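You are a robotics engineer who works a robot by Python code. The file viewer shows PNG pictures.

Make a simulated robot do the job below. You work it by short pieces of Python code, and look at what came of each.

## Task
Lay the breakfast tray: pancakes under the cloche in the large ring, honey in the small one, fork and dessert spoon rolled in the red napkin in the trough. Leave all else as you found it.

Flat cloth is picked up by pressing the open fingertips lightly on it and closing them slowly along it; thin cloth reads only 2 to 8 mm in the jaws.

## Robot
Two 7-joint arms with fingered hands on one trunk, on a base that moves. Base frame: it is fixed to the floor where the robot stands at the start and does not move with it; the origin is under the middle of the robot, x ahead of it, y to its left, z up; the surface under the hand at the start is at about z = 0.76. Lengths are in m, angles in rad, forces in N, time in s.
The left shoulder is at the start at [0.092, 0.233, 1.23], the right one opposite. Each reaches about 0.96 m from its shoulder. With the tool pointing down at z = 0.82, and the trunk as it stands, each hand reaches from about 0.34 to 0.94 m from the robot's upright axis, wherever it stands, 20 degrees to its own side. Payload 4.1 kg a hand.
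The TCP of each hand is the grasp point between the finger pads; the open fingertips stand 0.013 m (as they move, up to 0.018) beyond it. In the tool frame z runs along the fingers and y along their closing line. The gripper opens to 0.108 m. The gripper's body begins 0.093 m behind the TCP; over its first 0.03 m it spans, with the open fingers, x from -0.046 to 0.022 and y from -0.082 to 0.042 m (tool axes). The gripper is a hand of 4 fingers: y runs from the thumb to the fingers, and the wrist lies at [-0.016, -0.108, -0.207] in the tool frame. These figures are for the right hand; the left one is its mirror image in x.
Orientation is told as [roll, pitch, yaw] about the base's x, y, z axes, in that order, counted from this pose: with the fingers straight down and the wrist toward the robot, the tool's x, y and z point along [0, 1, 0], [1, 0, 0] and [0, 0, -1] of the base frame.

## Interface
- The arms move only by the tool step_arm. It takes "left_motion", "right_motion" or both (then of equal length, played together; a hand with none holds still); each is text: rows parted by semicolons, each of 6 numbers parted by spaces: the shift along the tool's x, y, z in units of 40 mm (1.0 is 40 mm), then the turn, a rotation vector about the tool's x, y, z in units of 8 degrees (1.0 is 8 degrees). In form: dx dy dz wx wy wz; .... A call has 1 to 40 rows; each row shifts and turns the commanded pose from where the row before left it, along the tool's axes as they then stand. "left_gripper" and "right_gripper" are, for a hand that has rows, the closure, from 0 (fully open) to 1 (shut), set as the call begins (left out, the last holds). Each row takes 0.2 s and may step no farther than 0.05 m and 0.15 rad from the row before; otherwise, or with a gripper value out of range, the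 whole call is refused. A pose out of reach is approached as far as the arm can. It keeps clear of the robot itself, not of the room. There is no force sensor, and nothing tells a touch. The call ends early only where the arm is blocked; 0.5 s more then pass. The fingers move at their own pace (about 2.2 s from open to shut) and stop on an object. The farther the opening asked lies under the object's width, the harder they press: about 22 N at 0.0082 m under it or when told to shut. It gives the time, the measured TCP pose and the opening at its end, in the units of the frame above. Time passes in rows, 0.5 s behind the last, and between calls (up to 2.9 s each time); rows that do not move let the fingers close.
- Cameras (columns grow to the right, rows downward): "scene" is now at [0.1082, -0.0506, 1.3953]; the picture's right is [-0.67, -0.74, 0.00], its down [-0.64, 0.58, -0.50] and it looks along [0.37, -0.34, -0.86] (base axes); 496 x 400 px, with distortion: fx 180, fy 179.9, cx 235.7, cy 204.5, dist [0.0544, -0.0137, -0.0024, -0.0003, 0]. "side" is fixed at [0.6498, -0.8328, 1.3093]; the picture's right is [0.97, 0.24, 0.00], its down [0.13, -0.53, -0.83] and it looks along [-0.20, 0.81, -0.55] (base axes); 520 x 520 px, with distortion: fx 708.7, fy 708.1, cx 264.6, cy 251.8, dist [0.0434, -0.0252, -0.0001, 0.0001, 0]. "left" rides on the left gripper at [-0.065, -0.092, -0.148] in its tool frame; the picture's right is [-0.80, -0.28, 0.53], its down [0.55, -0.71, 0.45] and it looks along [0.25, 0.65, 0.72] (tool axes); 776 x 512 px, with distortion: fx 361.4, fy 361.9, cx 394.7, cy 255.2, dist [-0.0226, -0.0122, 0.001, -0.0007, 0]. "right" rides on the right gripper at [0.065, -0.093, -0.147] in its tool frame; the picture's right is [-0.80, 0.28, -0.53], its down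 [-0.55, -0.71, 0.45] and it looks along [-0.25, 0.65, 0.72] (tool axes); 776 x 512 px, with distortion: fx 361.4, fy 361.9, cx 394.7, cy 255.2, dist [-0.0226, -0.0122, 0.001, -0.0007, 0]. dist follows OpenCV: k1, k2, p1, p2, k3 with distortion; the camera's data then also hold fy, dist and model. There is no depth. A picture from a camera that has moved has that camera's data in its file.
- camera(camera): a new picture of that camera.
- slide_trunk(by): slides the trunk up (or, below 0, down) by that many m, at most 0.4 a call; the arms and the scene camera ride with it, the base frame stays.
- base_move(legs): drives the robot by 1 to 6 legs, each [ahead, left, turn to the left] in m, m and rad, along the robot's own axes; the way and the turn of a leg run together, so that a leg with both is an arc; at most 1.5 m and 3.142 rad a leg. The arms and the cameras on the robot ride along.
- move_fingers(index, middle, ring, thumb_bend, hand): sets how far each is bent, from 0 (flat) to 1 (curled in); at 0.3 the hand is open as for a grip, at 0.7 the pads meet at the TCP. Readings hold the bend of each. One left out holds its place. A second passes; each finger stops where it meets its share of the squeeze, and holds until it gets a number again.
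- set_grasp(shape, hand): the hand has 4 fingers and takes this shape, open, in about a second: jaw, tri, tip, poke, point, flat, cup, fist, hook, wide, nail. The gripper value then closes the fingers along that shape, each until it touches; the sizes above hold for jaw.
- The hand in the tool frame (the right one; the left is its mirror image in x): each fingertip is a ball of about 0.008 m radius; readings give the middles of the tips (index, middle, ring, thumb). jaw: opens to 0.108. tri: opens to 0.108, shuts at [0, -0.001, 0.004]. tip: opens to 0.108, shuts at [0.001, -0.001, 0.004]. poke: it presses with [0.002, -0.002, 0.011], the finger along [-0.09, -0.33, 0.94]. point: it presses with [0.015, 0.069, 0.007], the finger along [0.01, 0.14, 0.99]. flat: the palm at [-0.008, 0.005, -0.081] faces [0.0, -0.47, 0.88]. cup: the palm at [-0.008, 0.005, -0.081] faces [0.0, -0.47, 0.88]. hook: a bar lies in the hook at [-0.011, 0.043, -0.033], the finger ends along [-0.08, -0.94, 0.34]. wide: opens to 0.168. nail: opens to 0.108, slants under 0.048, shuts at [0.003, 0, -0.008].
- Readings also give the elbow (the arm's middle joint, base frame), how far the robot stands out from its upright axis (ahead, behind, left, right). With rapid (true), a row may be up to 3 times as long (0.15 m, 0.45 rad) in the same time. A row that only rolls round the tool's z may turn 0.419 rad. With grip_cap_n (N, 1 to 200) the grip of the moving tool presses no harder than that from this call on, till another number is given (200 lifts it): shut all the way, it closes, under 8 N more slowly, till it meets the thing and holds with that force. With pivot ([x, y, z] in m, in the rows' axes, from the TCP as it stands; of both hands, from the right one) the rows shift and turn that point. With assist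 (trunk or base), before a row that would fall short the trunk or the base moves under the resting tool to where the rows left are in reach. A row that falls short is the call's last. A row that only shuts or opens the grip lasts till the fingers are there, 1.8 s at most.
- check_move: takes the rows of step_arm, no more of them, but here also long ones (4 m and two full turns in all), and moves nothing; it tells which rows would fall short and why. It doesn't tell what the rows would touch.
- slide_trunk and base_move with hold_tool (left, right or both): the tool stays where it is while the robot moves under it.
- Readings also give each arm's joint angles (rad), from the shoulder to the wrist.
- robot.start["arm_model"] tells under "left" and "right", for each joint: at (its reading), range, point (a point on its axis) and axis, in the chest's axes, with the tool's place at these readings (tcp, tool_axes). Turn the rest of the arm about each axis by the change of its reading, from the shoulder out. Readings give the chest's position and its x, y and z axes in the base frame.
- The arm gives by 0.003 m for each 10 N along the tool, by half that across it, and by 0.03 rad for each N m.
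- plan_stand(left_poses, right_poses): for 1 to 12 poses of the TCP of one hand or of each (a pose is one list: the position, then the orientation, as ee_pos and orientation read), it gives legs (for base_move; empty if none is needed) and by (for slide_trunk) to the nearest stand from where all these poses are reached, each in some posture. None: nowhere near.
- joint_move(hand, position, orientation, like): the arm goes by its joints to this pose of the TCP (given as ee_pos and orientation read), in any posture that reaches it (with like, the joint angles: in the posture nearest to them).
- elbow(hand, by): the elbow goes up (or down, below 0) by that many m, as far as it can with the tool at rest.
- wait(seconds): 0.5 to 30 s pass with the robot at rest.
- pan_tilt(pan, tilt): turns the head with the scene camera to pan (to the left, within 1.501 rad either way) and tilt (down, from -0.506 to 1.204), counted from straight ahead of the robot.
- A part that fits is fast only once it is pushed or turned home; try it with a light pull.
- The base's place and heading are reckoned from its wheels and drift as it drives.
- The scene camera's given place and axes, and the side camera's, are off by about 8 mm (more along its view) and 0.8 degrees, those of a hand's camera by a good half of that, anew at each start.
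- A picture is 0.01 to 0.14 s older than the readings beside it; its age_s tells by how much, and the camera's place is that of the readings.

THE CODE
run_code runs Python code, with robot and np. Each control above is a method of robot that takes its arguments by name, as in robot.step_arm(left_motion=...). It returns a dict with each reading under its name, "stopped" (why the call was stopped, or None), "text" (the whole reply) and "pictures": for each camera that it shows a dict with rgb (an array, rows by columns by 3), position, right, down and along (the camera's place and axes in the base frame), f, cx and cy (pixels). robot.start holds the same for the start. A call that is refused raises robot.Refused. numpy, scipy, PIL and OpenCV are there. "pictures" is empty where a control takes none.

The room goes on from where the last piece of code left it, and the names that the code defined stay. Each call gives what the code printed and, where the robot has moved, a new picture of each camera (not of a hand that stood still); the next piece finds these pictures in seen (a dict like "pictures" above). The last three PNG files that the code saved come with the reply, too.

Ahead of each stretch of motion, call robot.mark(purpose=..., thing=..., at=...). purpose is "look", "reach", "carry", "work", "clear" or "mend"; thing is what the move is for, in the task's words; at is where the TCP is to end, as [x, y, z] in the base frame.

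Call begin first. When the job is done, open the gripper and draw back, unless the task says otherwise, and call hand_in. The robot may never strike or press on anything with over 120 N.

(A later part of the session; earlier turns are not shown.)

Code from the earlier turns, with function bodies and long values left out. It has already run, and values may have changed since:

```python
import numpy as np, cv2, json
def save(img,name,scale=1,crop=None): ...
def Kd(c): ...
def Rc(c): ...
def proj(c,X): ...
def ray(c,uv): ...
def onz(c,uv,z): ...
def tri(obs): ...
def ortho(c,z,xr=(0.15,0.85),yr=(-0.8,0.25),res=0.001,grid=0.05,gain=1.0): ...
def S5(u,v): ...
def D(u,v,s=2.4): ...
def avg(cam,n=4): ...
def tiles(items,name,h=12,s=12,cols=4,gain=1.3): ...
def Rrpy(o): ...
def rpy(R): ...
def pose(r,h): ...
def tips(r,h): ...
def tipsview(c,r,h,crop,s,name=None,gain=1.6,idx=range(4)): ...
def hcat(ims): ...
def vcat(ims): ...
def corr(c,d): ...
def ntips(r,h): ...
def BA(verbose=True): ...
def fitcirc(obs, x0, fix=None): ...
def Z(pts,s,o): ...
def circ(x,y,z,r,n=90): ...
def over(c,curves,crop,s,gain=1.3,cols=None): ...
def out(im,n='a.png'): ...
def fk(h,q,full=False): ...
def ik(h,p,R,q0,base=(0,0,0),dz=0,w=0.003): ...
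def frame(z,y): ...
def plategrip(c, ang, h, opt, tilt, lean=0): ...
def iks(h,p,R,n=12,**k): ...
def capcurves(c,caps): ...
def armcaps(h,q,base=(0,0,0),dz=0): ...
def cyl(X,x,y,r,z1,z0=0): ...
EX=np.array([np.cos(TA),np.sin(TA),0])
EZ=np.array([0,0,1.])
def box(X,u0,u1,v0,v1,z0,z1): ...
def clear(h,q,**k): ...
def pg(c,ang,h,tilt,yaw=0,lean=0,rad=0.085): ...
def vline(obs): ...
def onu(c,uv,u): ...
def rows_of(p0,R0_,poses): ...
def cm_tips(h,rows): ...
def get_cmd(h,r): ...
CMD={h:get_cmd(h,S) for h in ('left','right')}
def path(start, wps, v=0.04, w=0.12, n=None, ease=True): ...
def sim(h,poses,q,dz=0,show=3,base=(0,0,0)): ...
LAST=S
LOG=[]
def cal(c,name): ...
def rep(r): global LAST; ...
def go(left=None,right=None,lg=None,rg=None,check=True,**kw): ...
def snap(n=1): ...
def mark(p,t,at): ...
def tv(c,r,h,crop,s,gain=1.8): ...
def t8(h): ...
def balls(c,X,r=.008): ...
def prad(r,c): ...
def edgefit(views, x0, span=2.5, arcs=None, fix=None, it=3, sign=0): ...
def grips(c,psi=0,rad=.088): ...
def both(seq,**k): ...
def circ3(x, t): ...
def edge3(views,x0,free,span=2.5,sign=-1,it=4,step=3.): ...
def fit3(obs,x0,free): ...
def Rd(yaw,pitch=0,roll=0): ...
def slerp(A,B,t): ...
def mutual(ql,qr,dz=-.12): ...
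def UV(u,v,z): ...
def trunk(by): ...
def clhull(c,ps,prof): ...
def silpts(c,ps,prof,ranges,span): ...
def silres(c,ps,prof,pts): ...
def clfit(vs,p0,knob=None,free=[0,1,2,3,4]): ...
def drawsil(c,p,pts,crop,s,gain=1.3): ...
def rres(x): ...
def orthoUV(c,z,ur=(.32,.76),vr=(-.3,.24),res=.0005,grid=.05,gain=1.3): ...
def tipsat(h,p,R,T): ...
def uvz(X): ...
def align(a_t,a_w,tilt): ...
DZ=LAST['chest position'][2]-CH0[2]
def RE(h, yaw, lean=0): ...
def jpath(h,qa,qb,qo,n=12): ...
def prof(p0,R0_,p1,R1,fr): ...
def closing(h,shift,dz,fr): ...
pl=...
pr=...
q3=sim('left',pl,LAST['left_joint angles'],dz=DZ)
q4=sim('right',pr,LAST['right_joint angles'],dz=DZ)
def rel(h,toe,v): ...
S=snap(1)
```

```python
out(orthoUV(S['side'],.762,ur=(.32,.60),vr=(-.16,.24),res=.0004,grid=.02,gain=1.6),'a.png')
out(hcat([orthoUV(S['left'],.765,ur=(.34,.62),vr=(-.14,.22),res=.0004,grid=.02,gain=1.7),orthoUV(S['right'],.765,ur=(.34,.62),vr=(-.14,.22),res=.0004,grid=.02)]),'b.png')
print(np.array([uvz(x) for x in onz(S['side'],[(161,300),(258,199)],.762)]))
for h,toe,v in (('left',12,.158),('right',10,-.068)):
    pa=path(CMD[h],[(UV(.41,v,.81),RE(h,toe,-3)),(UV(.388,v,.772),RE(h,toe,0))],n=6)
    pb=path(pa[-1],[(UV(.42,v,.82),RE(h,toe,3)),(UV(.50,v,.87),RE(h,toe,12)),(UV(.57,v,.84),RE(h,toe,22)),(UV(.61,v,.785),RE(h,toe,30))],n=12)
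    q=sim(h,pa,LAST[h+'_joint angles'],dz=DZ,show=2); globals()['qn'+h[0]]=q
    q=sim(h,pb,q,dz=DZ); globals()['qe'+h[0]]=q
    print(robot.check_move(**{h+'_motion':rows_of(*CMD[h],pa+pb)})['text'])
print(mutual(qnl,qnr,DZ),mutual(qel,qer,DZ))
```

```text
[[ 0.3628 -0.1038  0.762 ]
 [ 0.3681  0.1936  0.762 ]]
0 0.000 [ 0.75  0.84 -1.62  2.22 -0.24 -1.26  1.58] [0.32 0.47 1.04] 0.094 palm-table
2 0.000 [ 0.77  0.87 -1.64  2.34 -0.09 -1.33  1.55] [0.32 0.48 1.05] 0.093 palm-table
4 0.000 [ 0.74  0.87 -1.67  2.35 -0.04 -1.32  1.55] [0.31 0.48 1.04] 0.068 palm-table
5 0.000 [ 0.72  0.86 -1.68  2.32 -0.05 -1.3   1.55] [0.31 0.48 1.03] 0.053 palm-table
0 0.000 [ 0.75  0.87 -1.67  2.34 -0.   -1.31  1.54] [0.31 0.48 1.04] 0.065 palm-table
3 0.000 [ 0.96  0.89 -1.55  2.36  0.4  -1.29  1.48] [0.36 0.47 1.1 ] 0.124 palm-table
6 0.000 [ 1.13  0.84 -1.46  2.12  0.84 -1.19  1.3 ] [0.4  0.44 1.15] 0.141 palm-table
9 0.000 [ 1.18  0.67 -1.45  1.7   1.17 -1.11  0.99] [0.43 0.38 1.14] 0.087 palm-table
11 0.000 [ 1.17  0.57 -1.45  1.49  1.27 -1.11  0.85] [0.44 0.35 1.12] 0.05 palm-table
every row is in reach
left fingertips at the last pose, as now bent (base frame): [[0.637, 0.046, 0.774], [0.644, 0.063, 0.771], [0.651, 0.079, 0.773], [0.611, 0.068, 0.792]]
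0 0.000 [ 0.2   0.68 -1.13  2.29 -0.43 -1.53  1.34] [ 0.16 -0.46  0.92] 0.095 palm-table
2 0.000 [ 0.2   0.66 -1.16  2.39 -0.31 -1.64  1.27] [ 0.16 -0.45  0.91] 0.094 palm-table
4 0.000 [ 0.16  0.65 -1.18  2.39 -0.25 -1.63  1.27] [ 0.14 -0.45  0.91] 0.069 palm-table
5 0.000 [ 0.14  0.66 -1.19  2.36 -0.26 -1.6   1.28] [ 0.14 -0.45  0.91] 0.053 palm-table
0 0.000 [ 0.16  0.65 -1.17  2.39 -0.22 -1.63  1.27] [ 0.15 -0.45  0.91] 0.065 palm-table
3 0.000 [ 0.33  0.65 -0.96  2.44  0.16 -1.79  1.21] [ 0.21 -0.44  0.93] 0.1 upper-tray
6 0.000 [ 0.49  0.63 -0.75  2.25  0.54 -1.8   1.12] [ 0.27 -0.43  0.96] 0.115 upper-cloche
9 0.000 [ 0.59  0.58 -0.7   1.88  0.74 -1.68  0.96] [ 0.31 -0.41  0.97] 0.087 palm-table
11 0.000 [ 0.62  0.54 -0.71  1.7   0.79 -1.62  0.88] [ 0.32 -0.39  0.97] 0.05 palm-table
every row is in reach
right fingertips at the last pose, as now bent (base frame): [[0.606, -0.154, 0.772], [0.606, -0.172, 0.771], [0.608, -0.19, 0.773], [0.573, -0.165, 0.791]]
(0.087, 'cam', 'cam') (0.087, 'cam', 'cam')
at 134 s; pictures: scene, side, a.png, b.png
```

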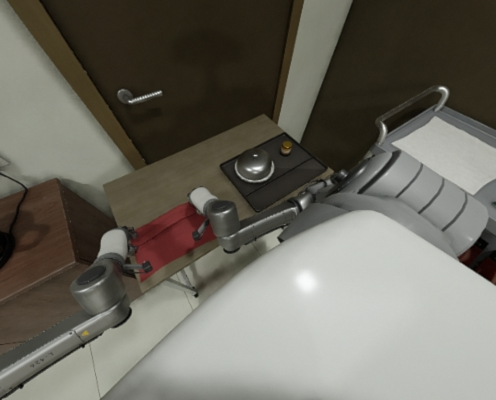

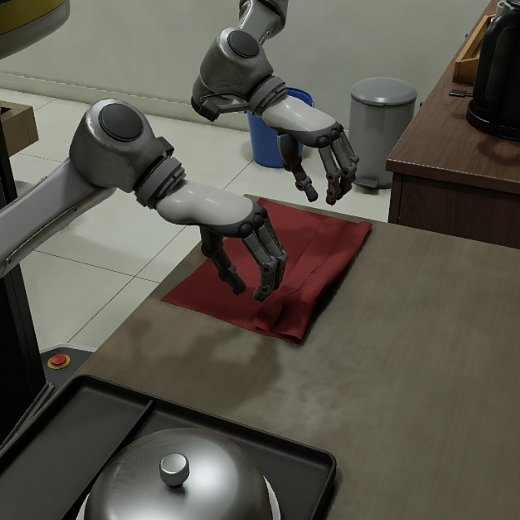

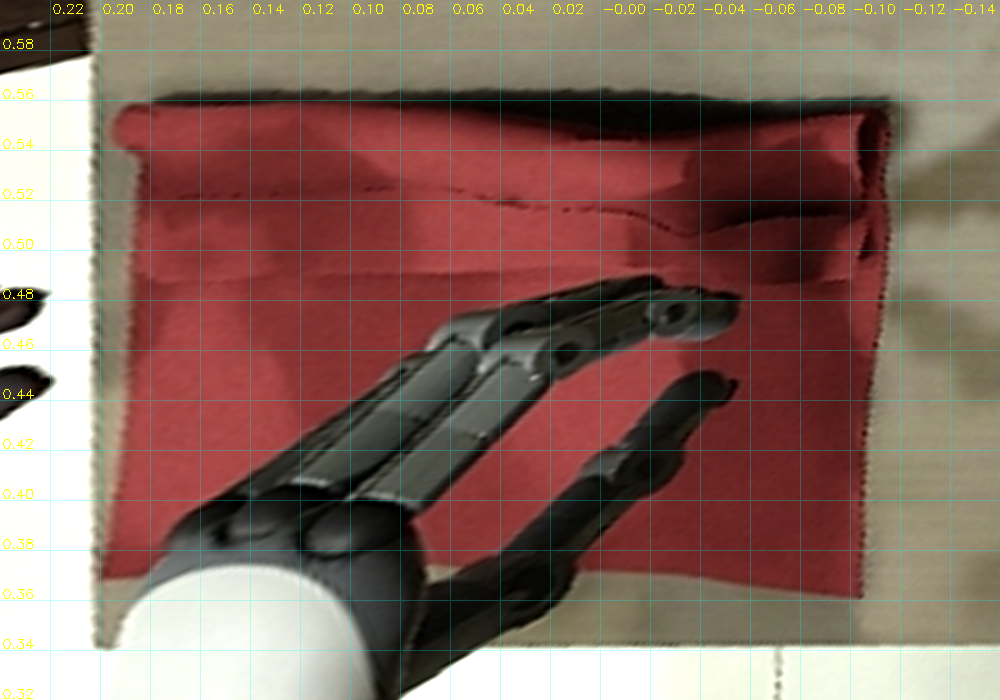

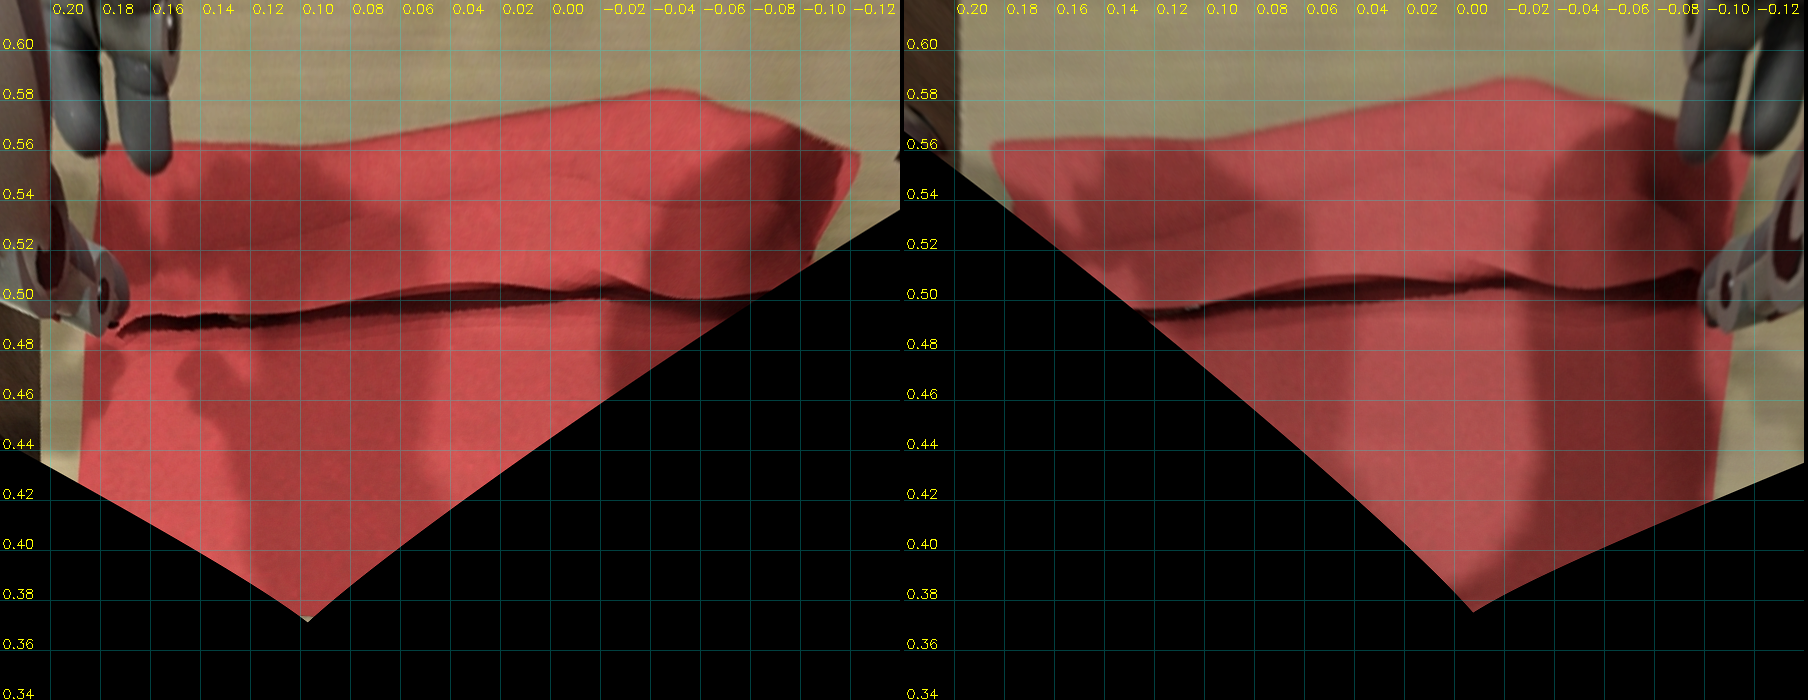

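```python
mark('reach','red napkin, near edge',UV(.387,-.068,.771))
RL=RE('left',10); RR=RE('right',8)
pl=path(CMD['left'],[(UV(.415,.159,.805),RE('left',10,-3)),(UV(.3915,.159,.781),RL)],n=7)
pr=path(CMD['right'],[(UV(.412,-.072,.805),RE('right',8,-3)),(UV(.387,-.069,.781),RR)],n=7)
r=go(pl,pr)
for h in ('left','right'): print(h,np.array([uvz(t) for t in tips(r,h)]).round(4))
S=snap(1)
out(hcat([orthoUV(S['left'],.762,ur=(.33,.60),vr=(-.14,.22),res=.0004,grid=.02,gain=1.7),orthoUV(S['right'],.762,ur=(.33,.60),vr=(-.14,.22),res=.0004,grid=.02)]),'b.png')
```

```text
t 136.0 stopped None chest [0.004, -0.0003, 1.2193]
left [0.4106 0.0958 0.7819] err [-1.1  0.7  0.9] rot [ 0.001  0.006 -0.004] w 0.0221 bend [0.62, 0.62, 0.62, 0.62] q [ 0.71  0.86 -1.65  2.35 -0.04 -1.36  1.56] 0.064 palm-table
right [ 0.3703 -0.1289  0.7825] err [-0.9  0.4  1.5] rot [ 0.003  0.001 -0.002] w 0.0202 bend [0.62, 0.62, 0.62, 0.63] q [ 0.14  0.65 -1.19  2.4  -0.27 -1.66  1.3 ] 0.065 palm-table
left [[0.4066 0.147  0.7772]
 [0.4109 0.1664 0.7777]
 [0.4138 0.1825 0.7819]
 [0.3715 0.1638 0.779 ]]
right [[ 0.4038 -0.058   0.7769]
 [ 0.4065 -0.0762  0.7782]
 [ 0.408  -0.0924  0.7825]
 [ 0.3679 -0.073   0.7791]]
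at 136 s; pictures: scene, right, left, side, b.png
```

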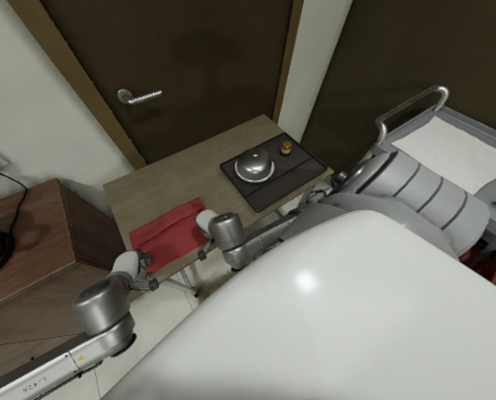

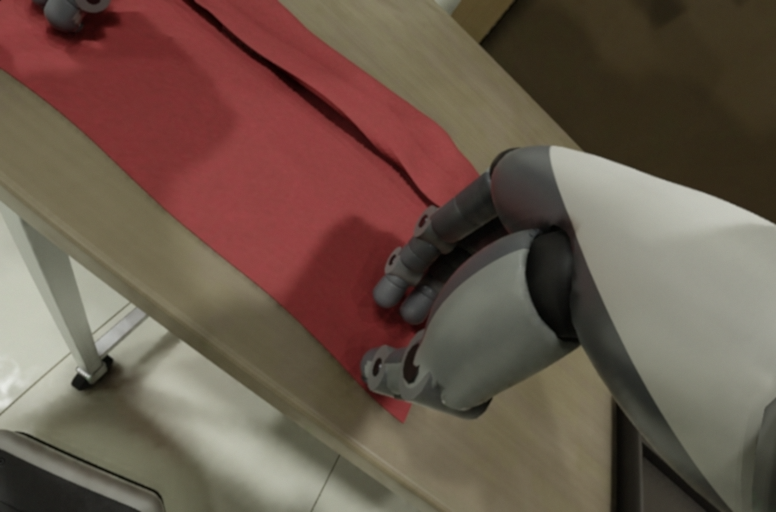

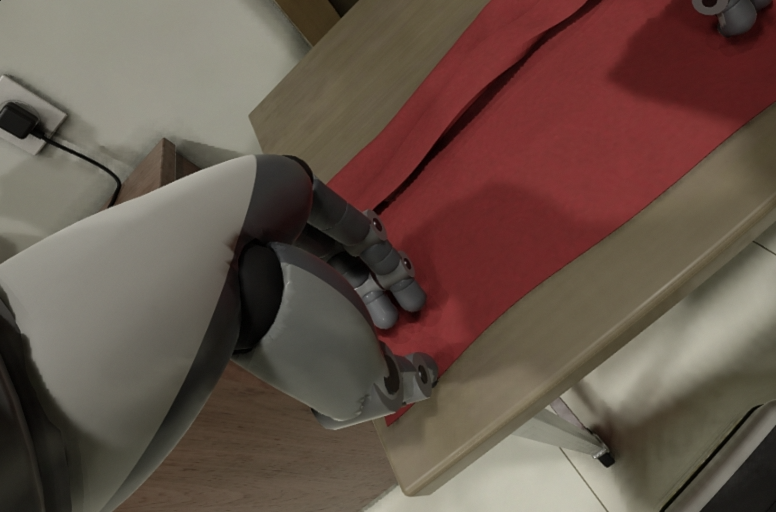

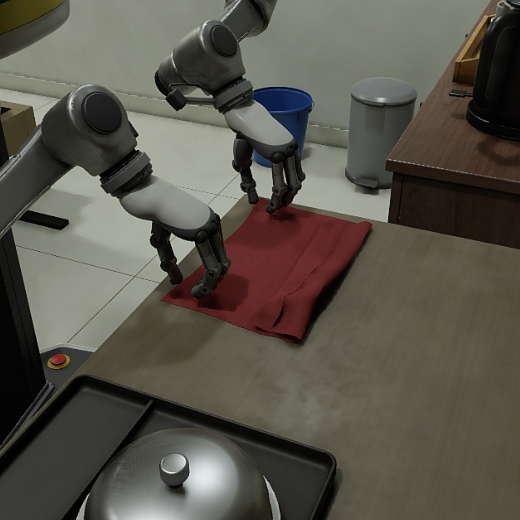

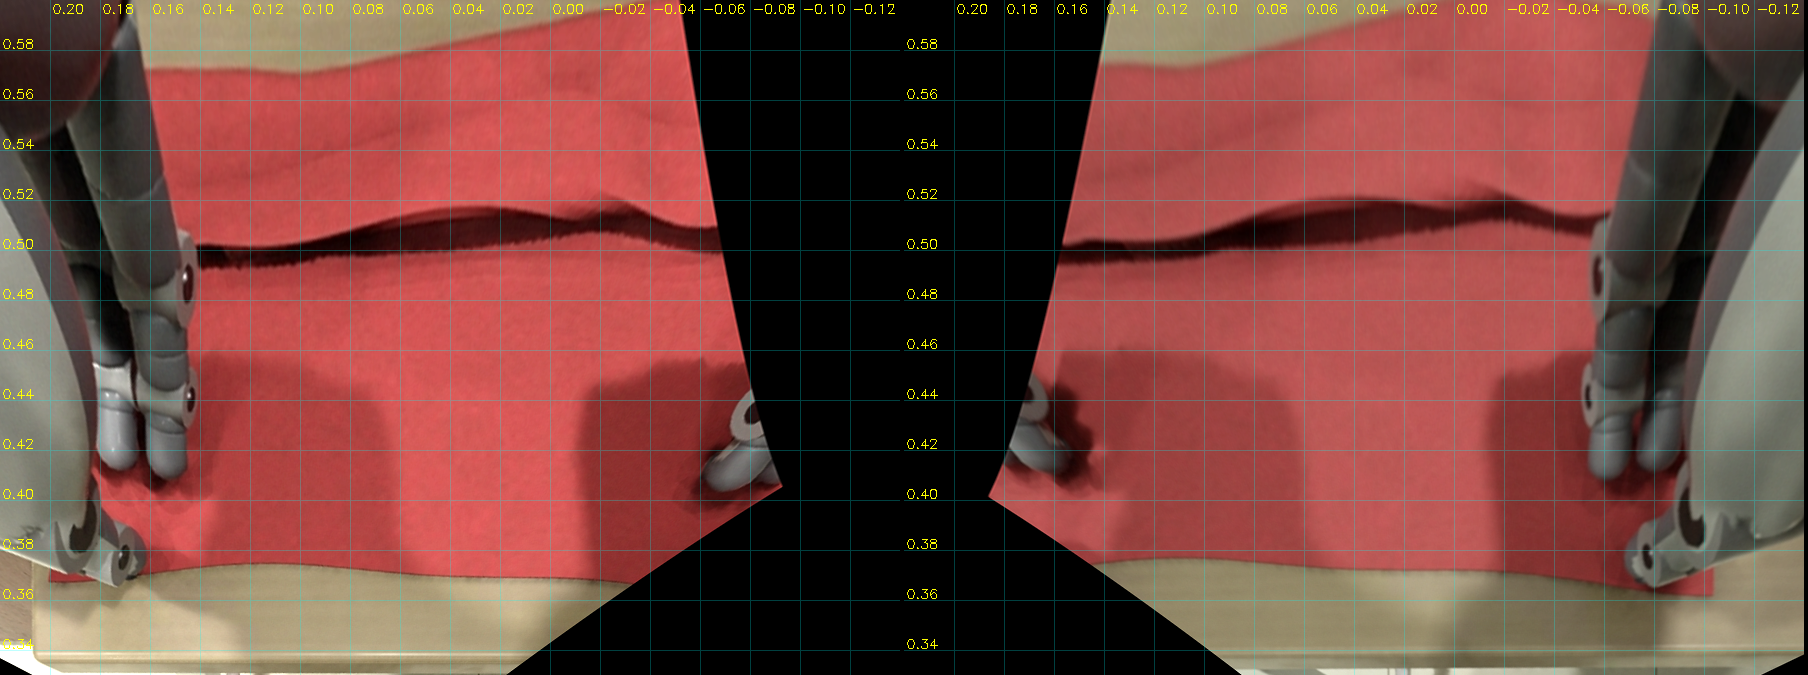

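```python
fr_=[.4,.8,1]
r=go(prof(*CMD['left'],UV(.3945,.159,.7693),RL,fr_),prof(*CMD['right'],UV(.3875,-.069,.7695),RR,fr_))
mark('work','red napkin, near edge',UV(.396,-.068,.7695))
fr_=[.3,.6,.85,1,1,1]
r=go(closing('left',.008,0,fr_),closing('right',.008,0,fr_),lg=1,rg=1,grip_cap_n=7)
for h in ('left','right'): print(h,np.array([uvz(t) for t in tips(r,h)]).round(4))
S=snap(1)
out(hcat([over(S['left'],[],(300,100,776,460),2),over(S['right'],[],(0,100,476,460),2)]),'a.png')
out(over(S['side'],[],(140,170,340,370),5),'b.png')
```

```text
t 137.1 stopped None chest [0.0022, 0.0, 1.2212]
left [0.4145 0.0953 0.7724] err [-0.2  0.7  3.1] rot [ 0.     0.004 -0.006] w 0.0226 bend [0.63, 0.62, 0.62, 0.62] q [ 0.72  0.85 -1.66  2.32 -0.04 -1.33  1.56] 0.057 palm-table
right [ 0.3714 -0.1295  0.7735] err [-0.3 -0.1  4. ] rot [ 0.001 -0.003  0.   ] w 0.0203 bend [0.62, 0.62, 0.62, 0.63] q [ 0.13  0.65 -1.19  2.37 -0.28 -1.62  1.3 ] 0.057 palm-table
t 138.8 stopped None chest [0.0005, 0.0011, 1.2203]
left [0.4213 0.0924 0.774 ] err [-0.9  0.4  4.7] rot [ 0.001  0.006 -0.005] w 0.0 bend [0.7, 0.71, 0.71, 0.7] q [ 0.73  0.84 -1.65  2.31 -0.01 -1.32  1.56] 0.056 palm-table
right [ 0.3775 -0.1302  0.7744] err [-2.2 -0.6  4.9] rot [0.003 0.003 0.001] w 0.0003 bend [0.71, 0.71, 0.72, 0.7] q [ 0.15  0.65 -1.17  2.36 -0.25 -1.62  1.3 ] 0.057 palm-table
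left [[0.4011 0.1491 0.7697]
 [0.4032 0.1674 0.769 ]
 [0.4058 0.184  0.7731]
 [0.3919 0.1588 0.7692]]
right [[ 0.394  -0.0597  0.7703]
 [ 0.3974 -0.0772  0.7696]
 [ 0.3981 -0.0955  0.7741]
 [ 0.3837 -0.0693  0.7692]]
at 139 s; pictures: scene, right, left, side, a.png, b.png
```

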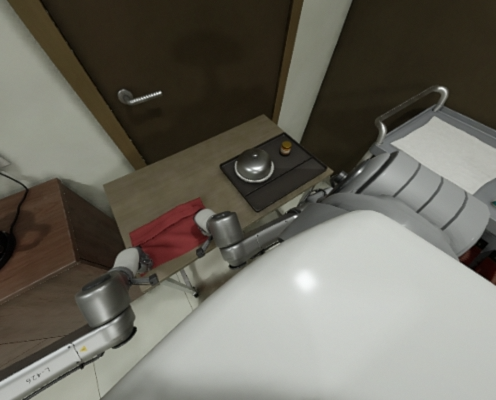

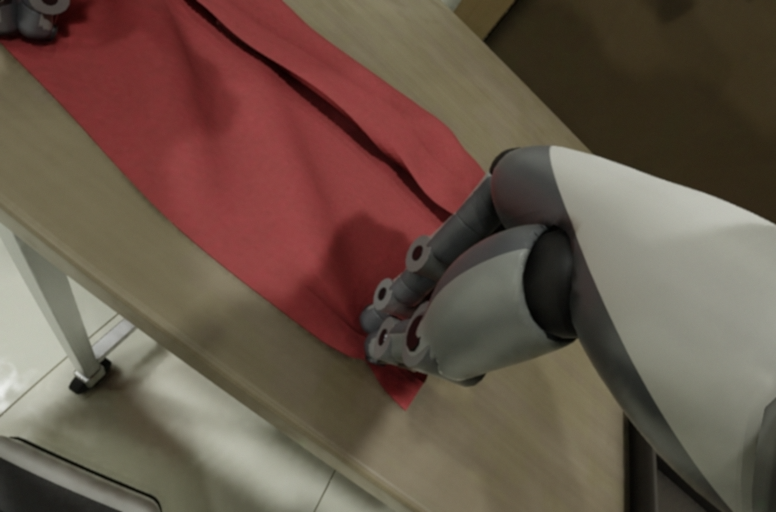

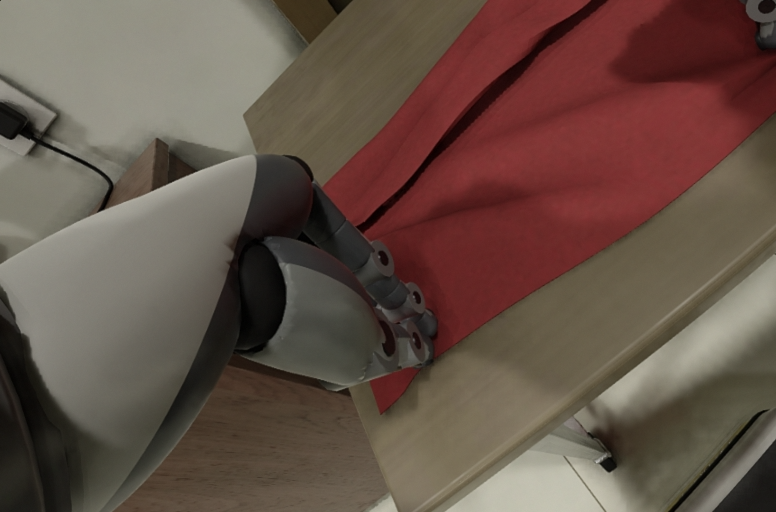

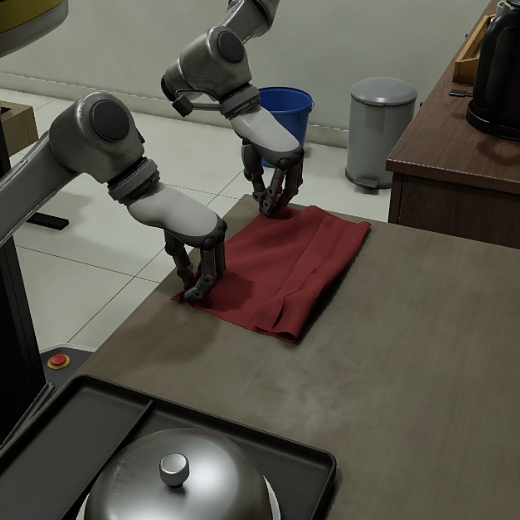

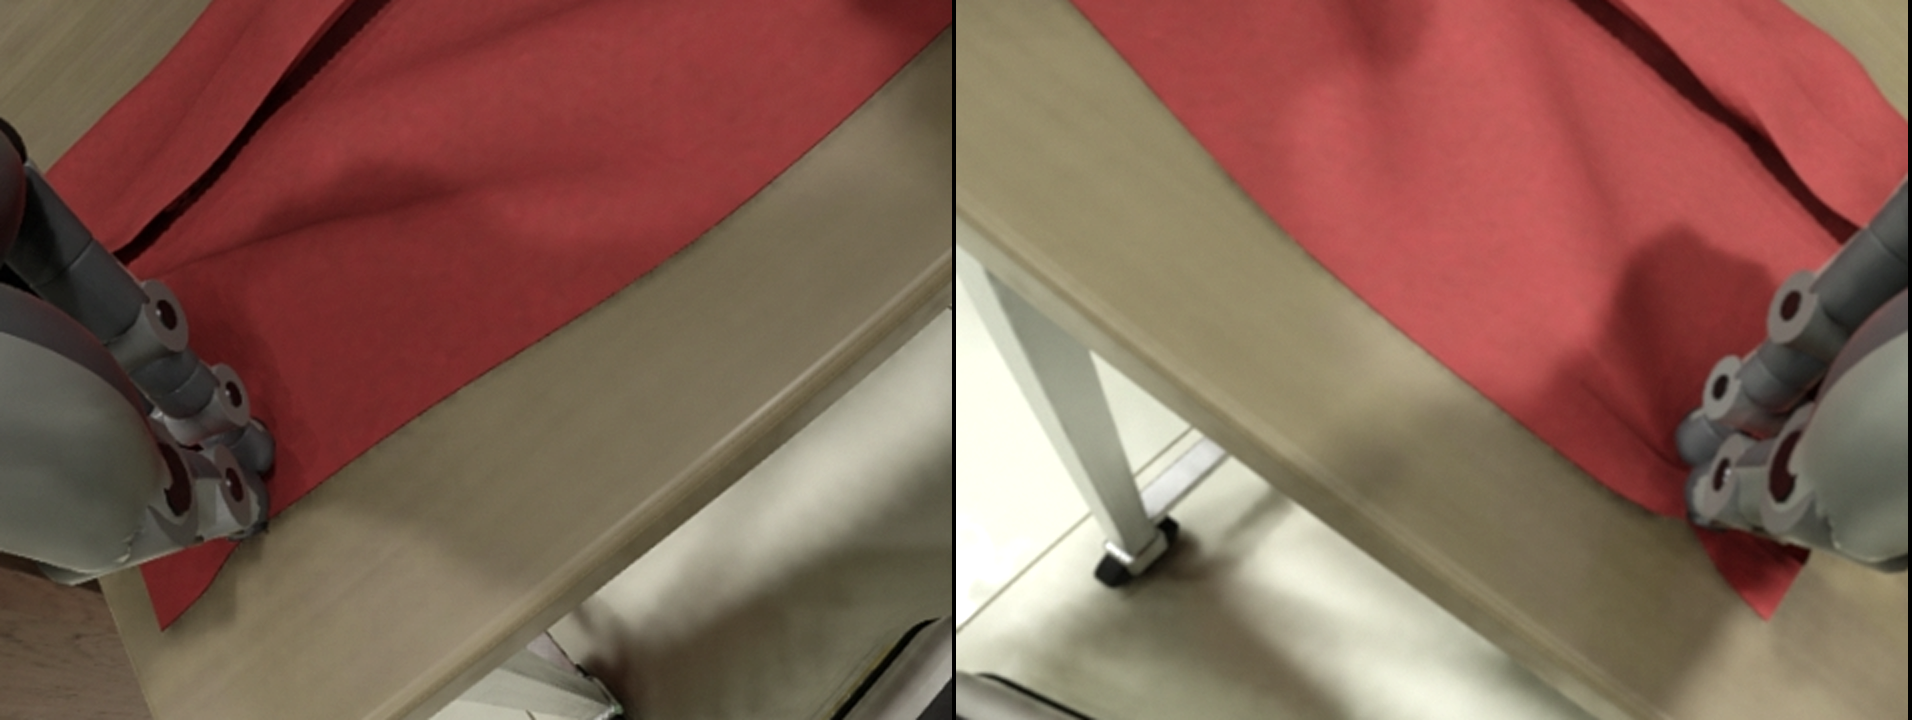

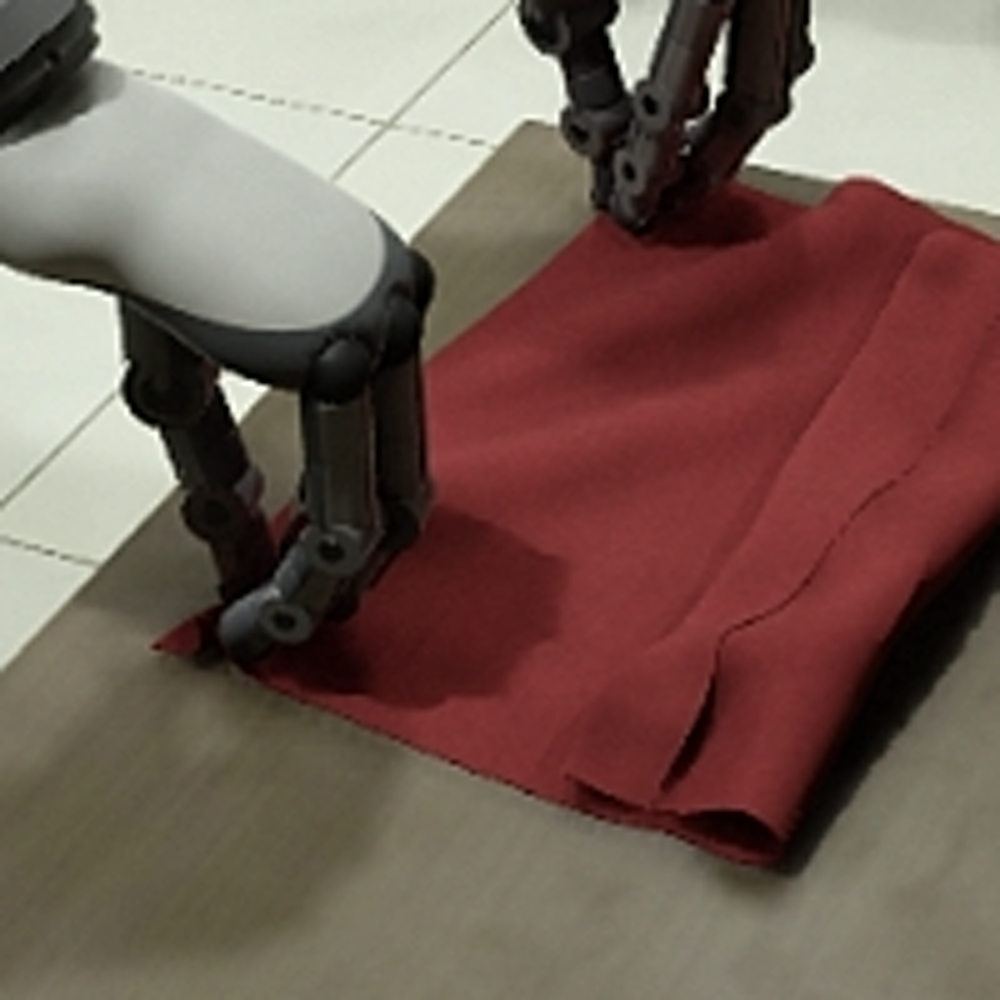

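```python
mark('work','red napkin, lay the near edge over the bundle',UV(.60,-.068,.79))
pl=path(CMD['left'],[(UV(.407,.158,.797),RL)],n=4)
pr=path(CMD['right'],[(UV(.400,-.068,.797),RR)],n=4)
r=go(pl,pr)
S=snap(1)
out(hcat([over(S['left'],[],(300,100,776,460),2),over(S['right'],[],(0,100,476,460),2)]),'a.png')
out(over(S['side'],[],(140,160,340,360),5),'b.png')
```

```text
t 141.2 stopped None chest [0.0033, 0.0001, 1.2196]
left [0.4261 0.092  0.7975] err [-0.8  0.4  0.5] rot [ 0.003  0.001 -0.002] w 0.0 bend [0.7, 0.71, 0.71, 0.7] q [ 0.76  0.86 -1.62  2.36  0.03 -1.36  1.54] 0.082 palm-table
right [ 0.3838 -0.1313  0.7964] err [-0.4 -0.9 -0.6] rot [ 0.001 -0.    -0.004] w 0.0003 bend [0.71, 0.71, 0.72, 0.7] q [ 0.18  0.65 -1.16  2.42 -0.22 -1.7   1.28] 0.08 palm-table
at 141 s; pictures: scene, right, left, side, a.png, b.png
```

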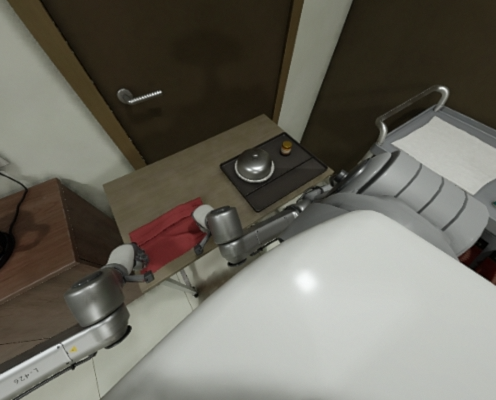

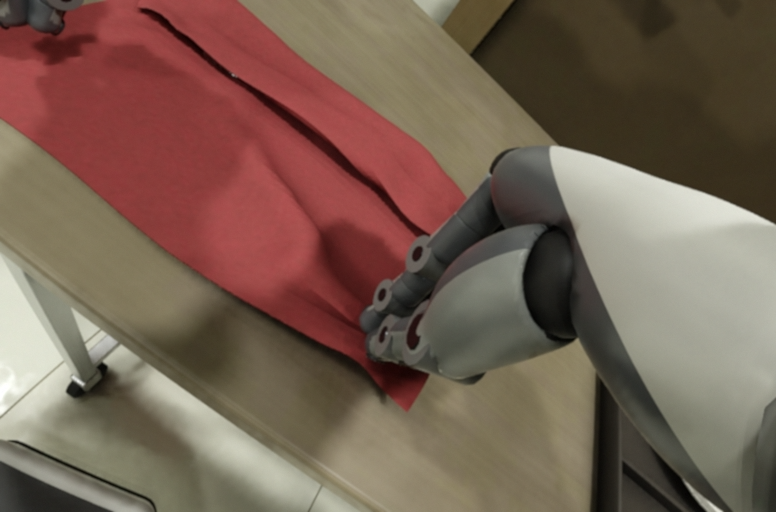

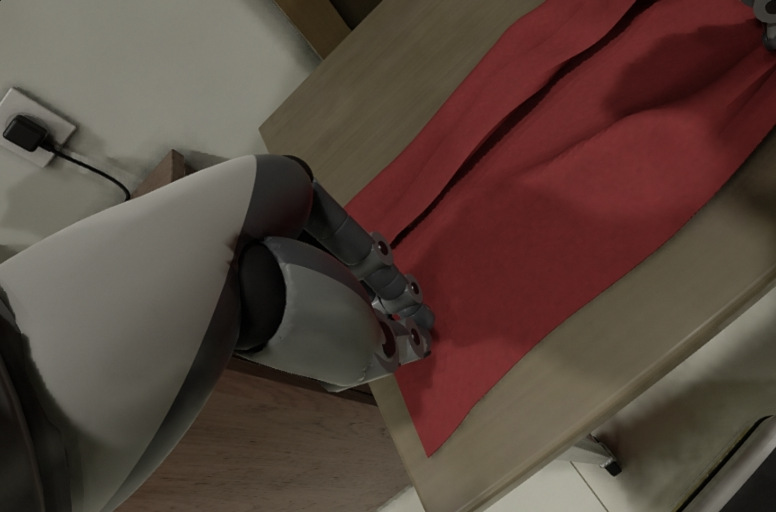

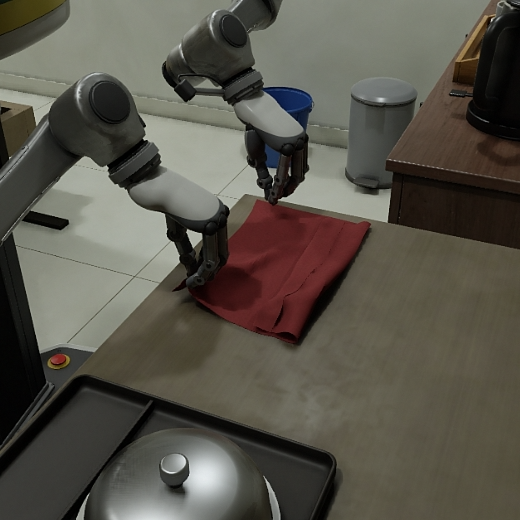

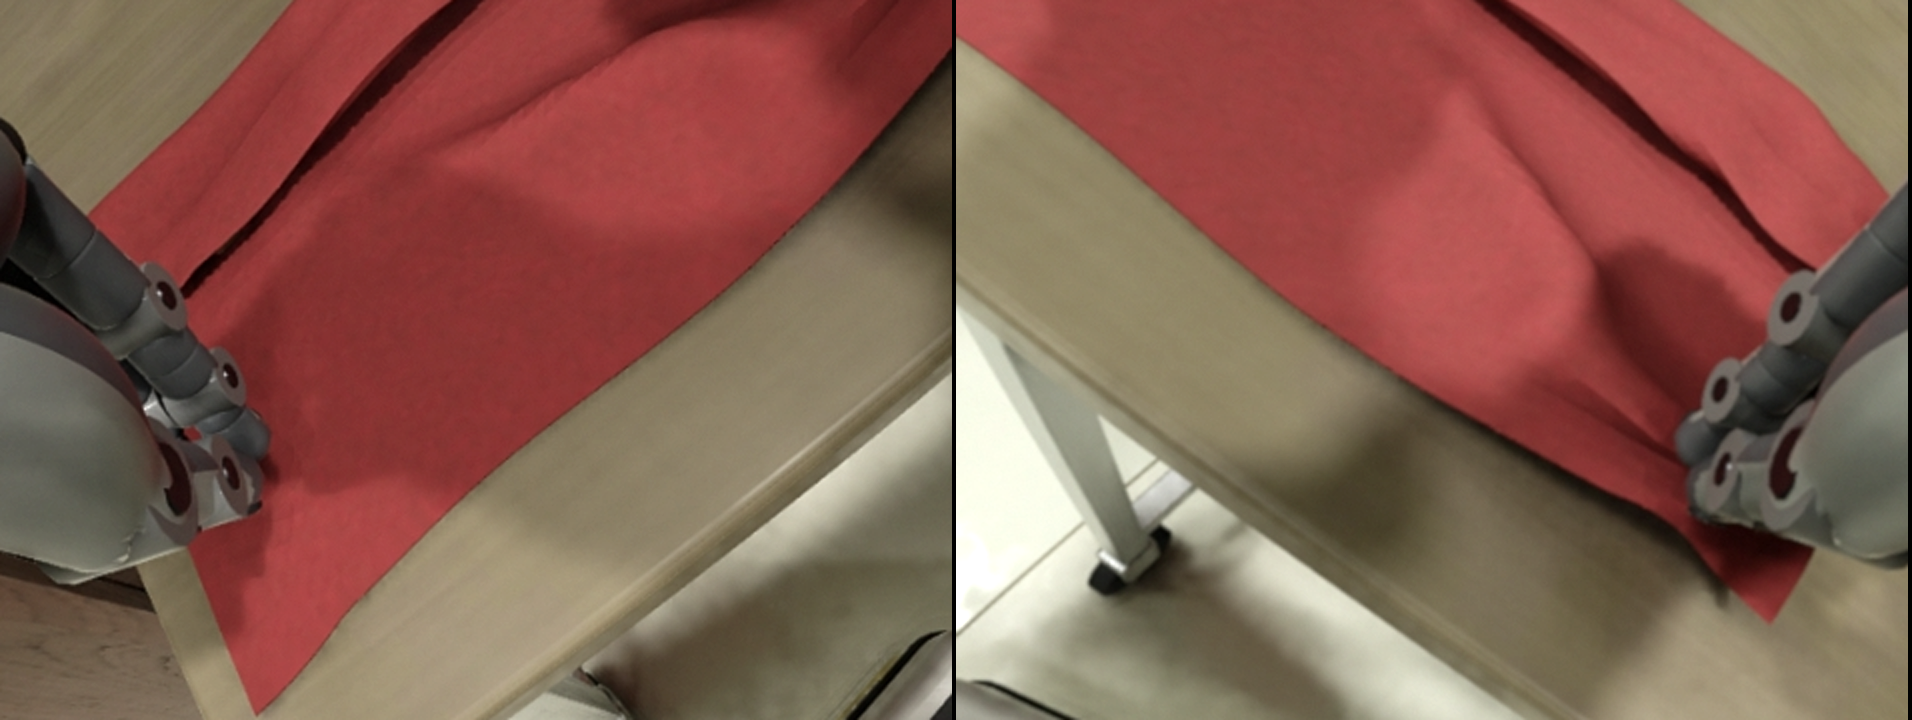

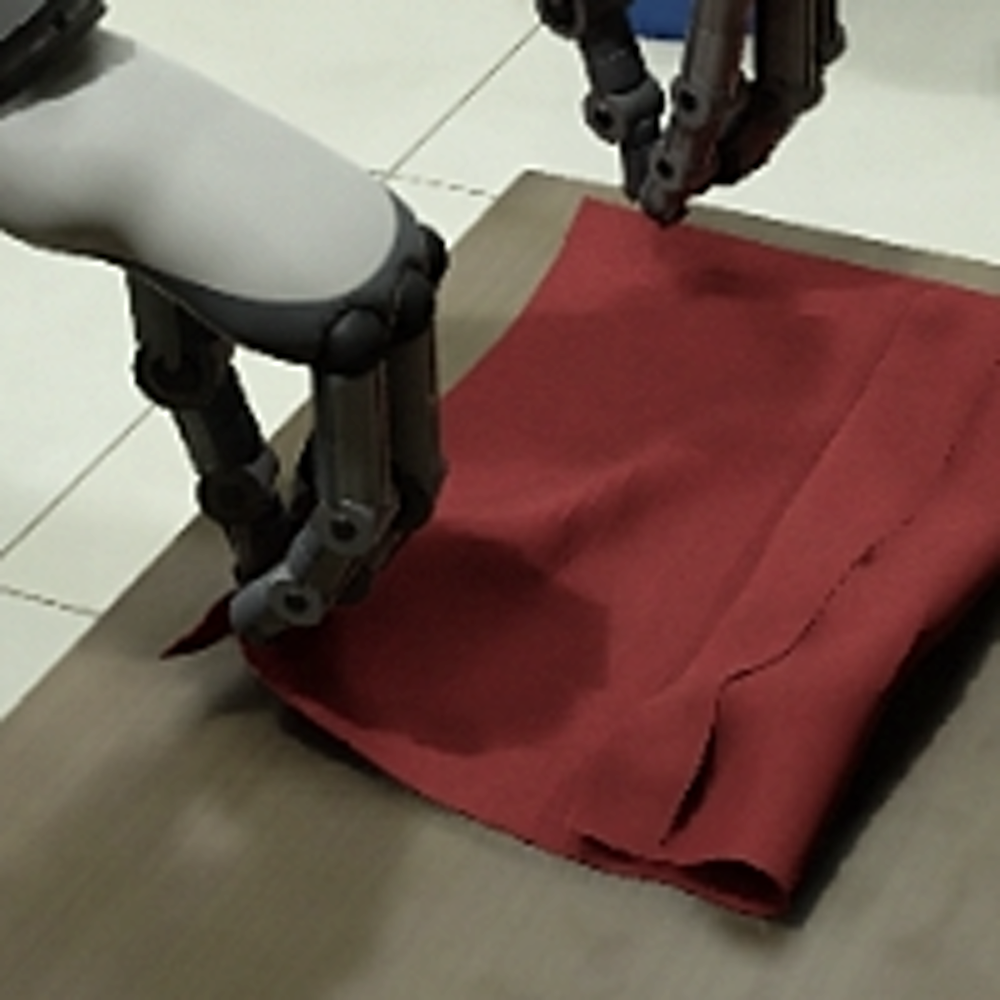

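```python
out(orthoUV(S['left'],.762,ur=(.33,.60),vr=(-.10,.22),res=.0003,grid=.02,gain=1.7),'b.png')
for r_ in LOG[-8:]:
    print(r_['t'],[np.round(np.array(r_[h+'_fingertips'])[:,1:],4).tolist() for h in ('left','right')])
```

```text
125.6 [[[0.0032, 0.0055], [0.0032, 0.0049], [0.0012, 0.001], [-0.0074, 0.0046]], [[0.0033, 0.0039], [0.0025, 0.0046], [0.0012, -0.0003], [-0.0093, 0.0046]]]
127.8 [[[0.0032, 0.0055], [0.0032, 0.0049], [0.0012, 0.001], [-0.0074, 0.0046]], [[0.0017, 0.0041], [0.0011, 0.0054], [0.0012, -0.0003], [-0.0093, 0.0046]]]
129.9 [[[0.0032, 0.0055], [0.0017, 0.0055], [0.0012, 0.001], [-0.0094, 0.0035]], [[0.0029, 0.0037], [0.0027, 0.0051], [0.0012, -0.0003], [-0.0093, 0.0046]]]
133.5 [[[0.0183, 0.0046], [0.0191, 0.0041], [0.0191, -0.0001], [-0.0192, 0.003]], [[0.0191, 0.0056], [0.0193, 0.0043], [0.0185, -0.0001], [-0.0185, 0.0034]]]
136.0 [[[0.0183, 0.0046], [0.0191, 0.0041], [0.0191, -0.0001], [-0.0192, 0.003]], [[0.0191, 0.0056], [0.0193, 0.0043], [0.0185, -0.0001], [-0.0185, 0.0034]]]
137.1 [[[0.0183, 0.0046], [0.018, 0.0037], [0.0191, -0.0001], [-0.0206, 0.0034]], [[0.0191, 0.0056], [0.0193, 0.0043], [0.0185, -0.0001], [-0.0185, 0.0034]]]
138.8 [[[0.0013, 0.0043], [0.0001, 0.005], [-0.0003, 0.0009], [-0.0095, 0.0049]], [[0.002, 0.0041], [0.0029, 0.0048], [0.001, 0.0002], [-0.0096, 0.0052]]]
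141.2 [[[0.0056, 0.0051], [0.0029, 0.0025], [0.0039, 0.0006], [-0.0056, 0.0032]], [[-0.0005, 0.0043], [0.0029, 0.0048], [0.001, 0.0002], [-0.0082, 0.0038]]]
at 141 s; pictures: b.png
```

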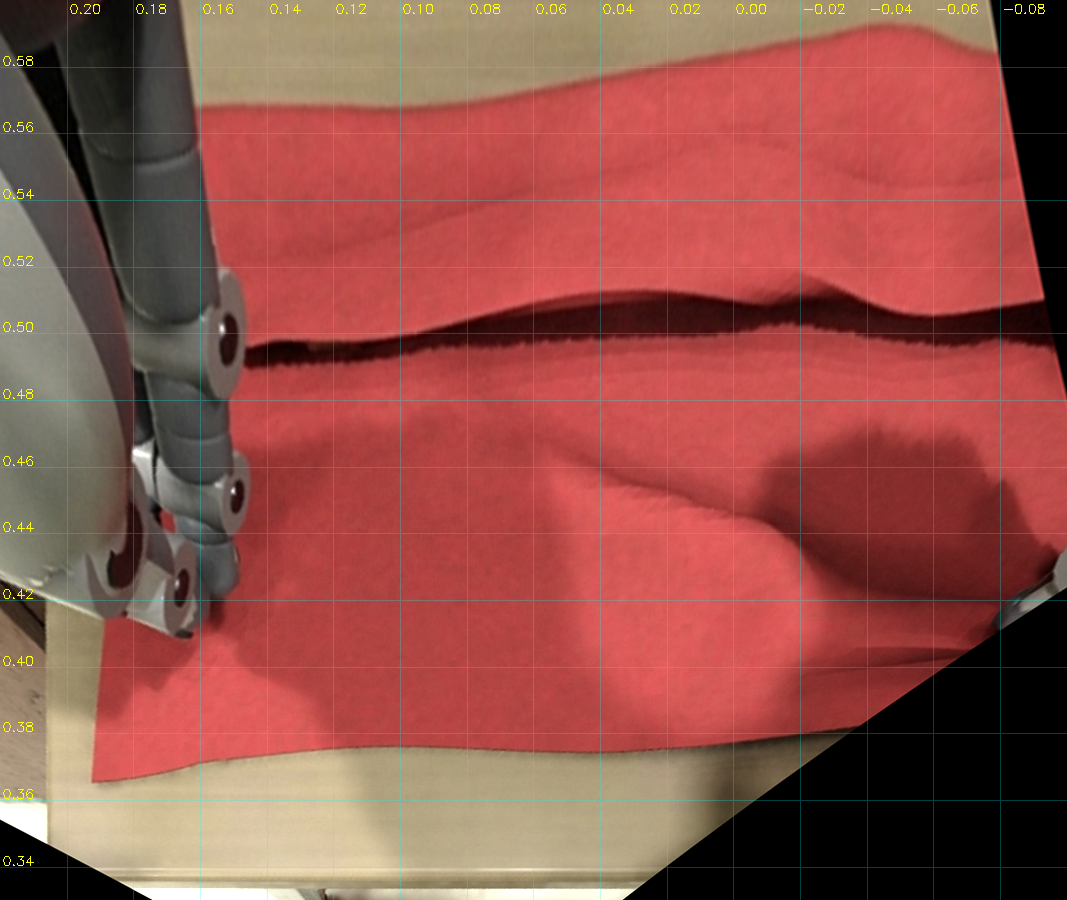

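```python
mark('mend','red napkin, near edge',UV(.402,.158,.769))
RL3=RE('left',10,3)
r=go(left=prof(*CMD['left'],UV(.398,.158,.769),RL3,[.15,.4,.65,.85,.96,1]),lg=.745,grip_cap_n=200)
print(np.array([uvz(t) for t in tips(r,'left')]).round(4))
p,R=CMD['left']; hd=R[:,1]*[1,1,0]; hd/=np.linalg.norm(hd)
r=go(left=[(p+hd*.007*f,R) for f in [.15,.35,.55,.75,.9,1,1]],lg=1,grip_cap_n=7)
print(np.array([uvz(t) for t in tips(r,'left')]).round(4))
S=snap(1)
out(hcat([over(S['left'],[],(300,100,776,460),2),over(S['right'],[],(0,0,476,360),2)]),'a.png')
out(over(S['side'],[],(180,150,340,310),6),'b.png')
```

```text
t 143.2 stopped None chest [0.0018, -0.001, 1.2201]
left [0.4197 0.0907 0.7744] err [ 1.7 -2.4  5.4] rot [-0.006 -0.011 -0.004] w 0.0278 bend [0.6, 0.6, 0.6, 0.6] q [ 0.74  0.85 -1.64  2.32  0.04 -1.32  1.55] 0.057 palm-table
right [ 0.3834 -0.1318  0.7953] err [-0.8 -1.4 -1.7] rot [ 0.001 -0.    -0.004] w 0.0003 bend [0.71, 0.71, 0.72, 0.7] q [ 0.18  0.65 -1.16  2.42 -0.22 -1.69  1.28] 0.08 palm-table
[[0.4191 0.1426 0.7706]
 [0.4223 0.1619 0.7696]
 [0.427  0.1787 0.7731]
 [0.3786 0.16   0.772 ]]
t 145.1 stopped None chest [0.0019, -0.0009, 1.22]
left [0.4241 0.0908 0.7733] err [-0.5  0.   4.3] rot [-0.003 -0.005 -0.004] w 0.0001 bend [0.7, 0.71, 0.72, 0.7] q [ 0.75  0.84 -1.63  2.3   0.06 -1.32  1.54] 0.057 palm-table
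right [ 0.3834 -0.1317  0.7955] err [-0.8 -1.3 -1.5] rot [ 0.001 -0.    -0.004] w 0.0003 bend [0.71, 0.71, 0.72, 0.7] q [ 0.18  0.65 -1.16  2.42 -0.22 -1.69  1.28] 0.08 palm-table
[[0.4054 0.148  0.7675]
 [0.4084 0.1653 0.7683]
 [0.4108 0.1833 0.7733]
 [0.3966 0.1571 0.7694]]
at 145 s; pictures: scene, left, side, a.png, b.png
```

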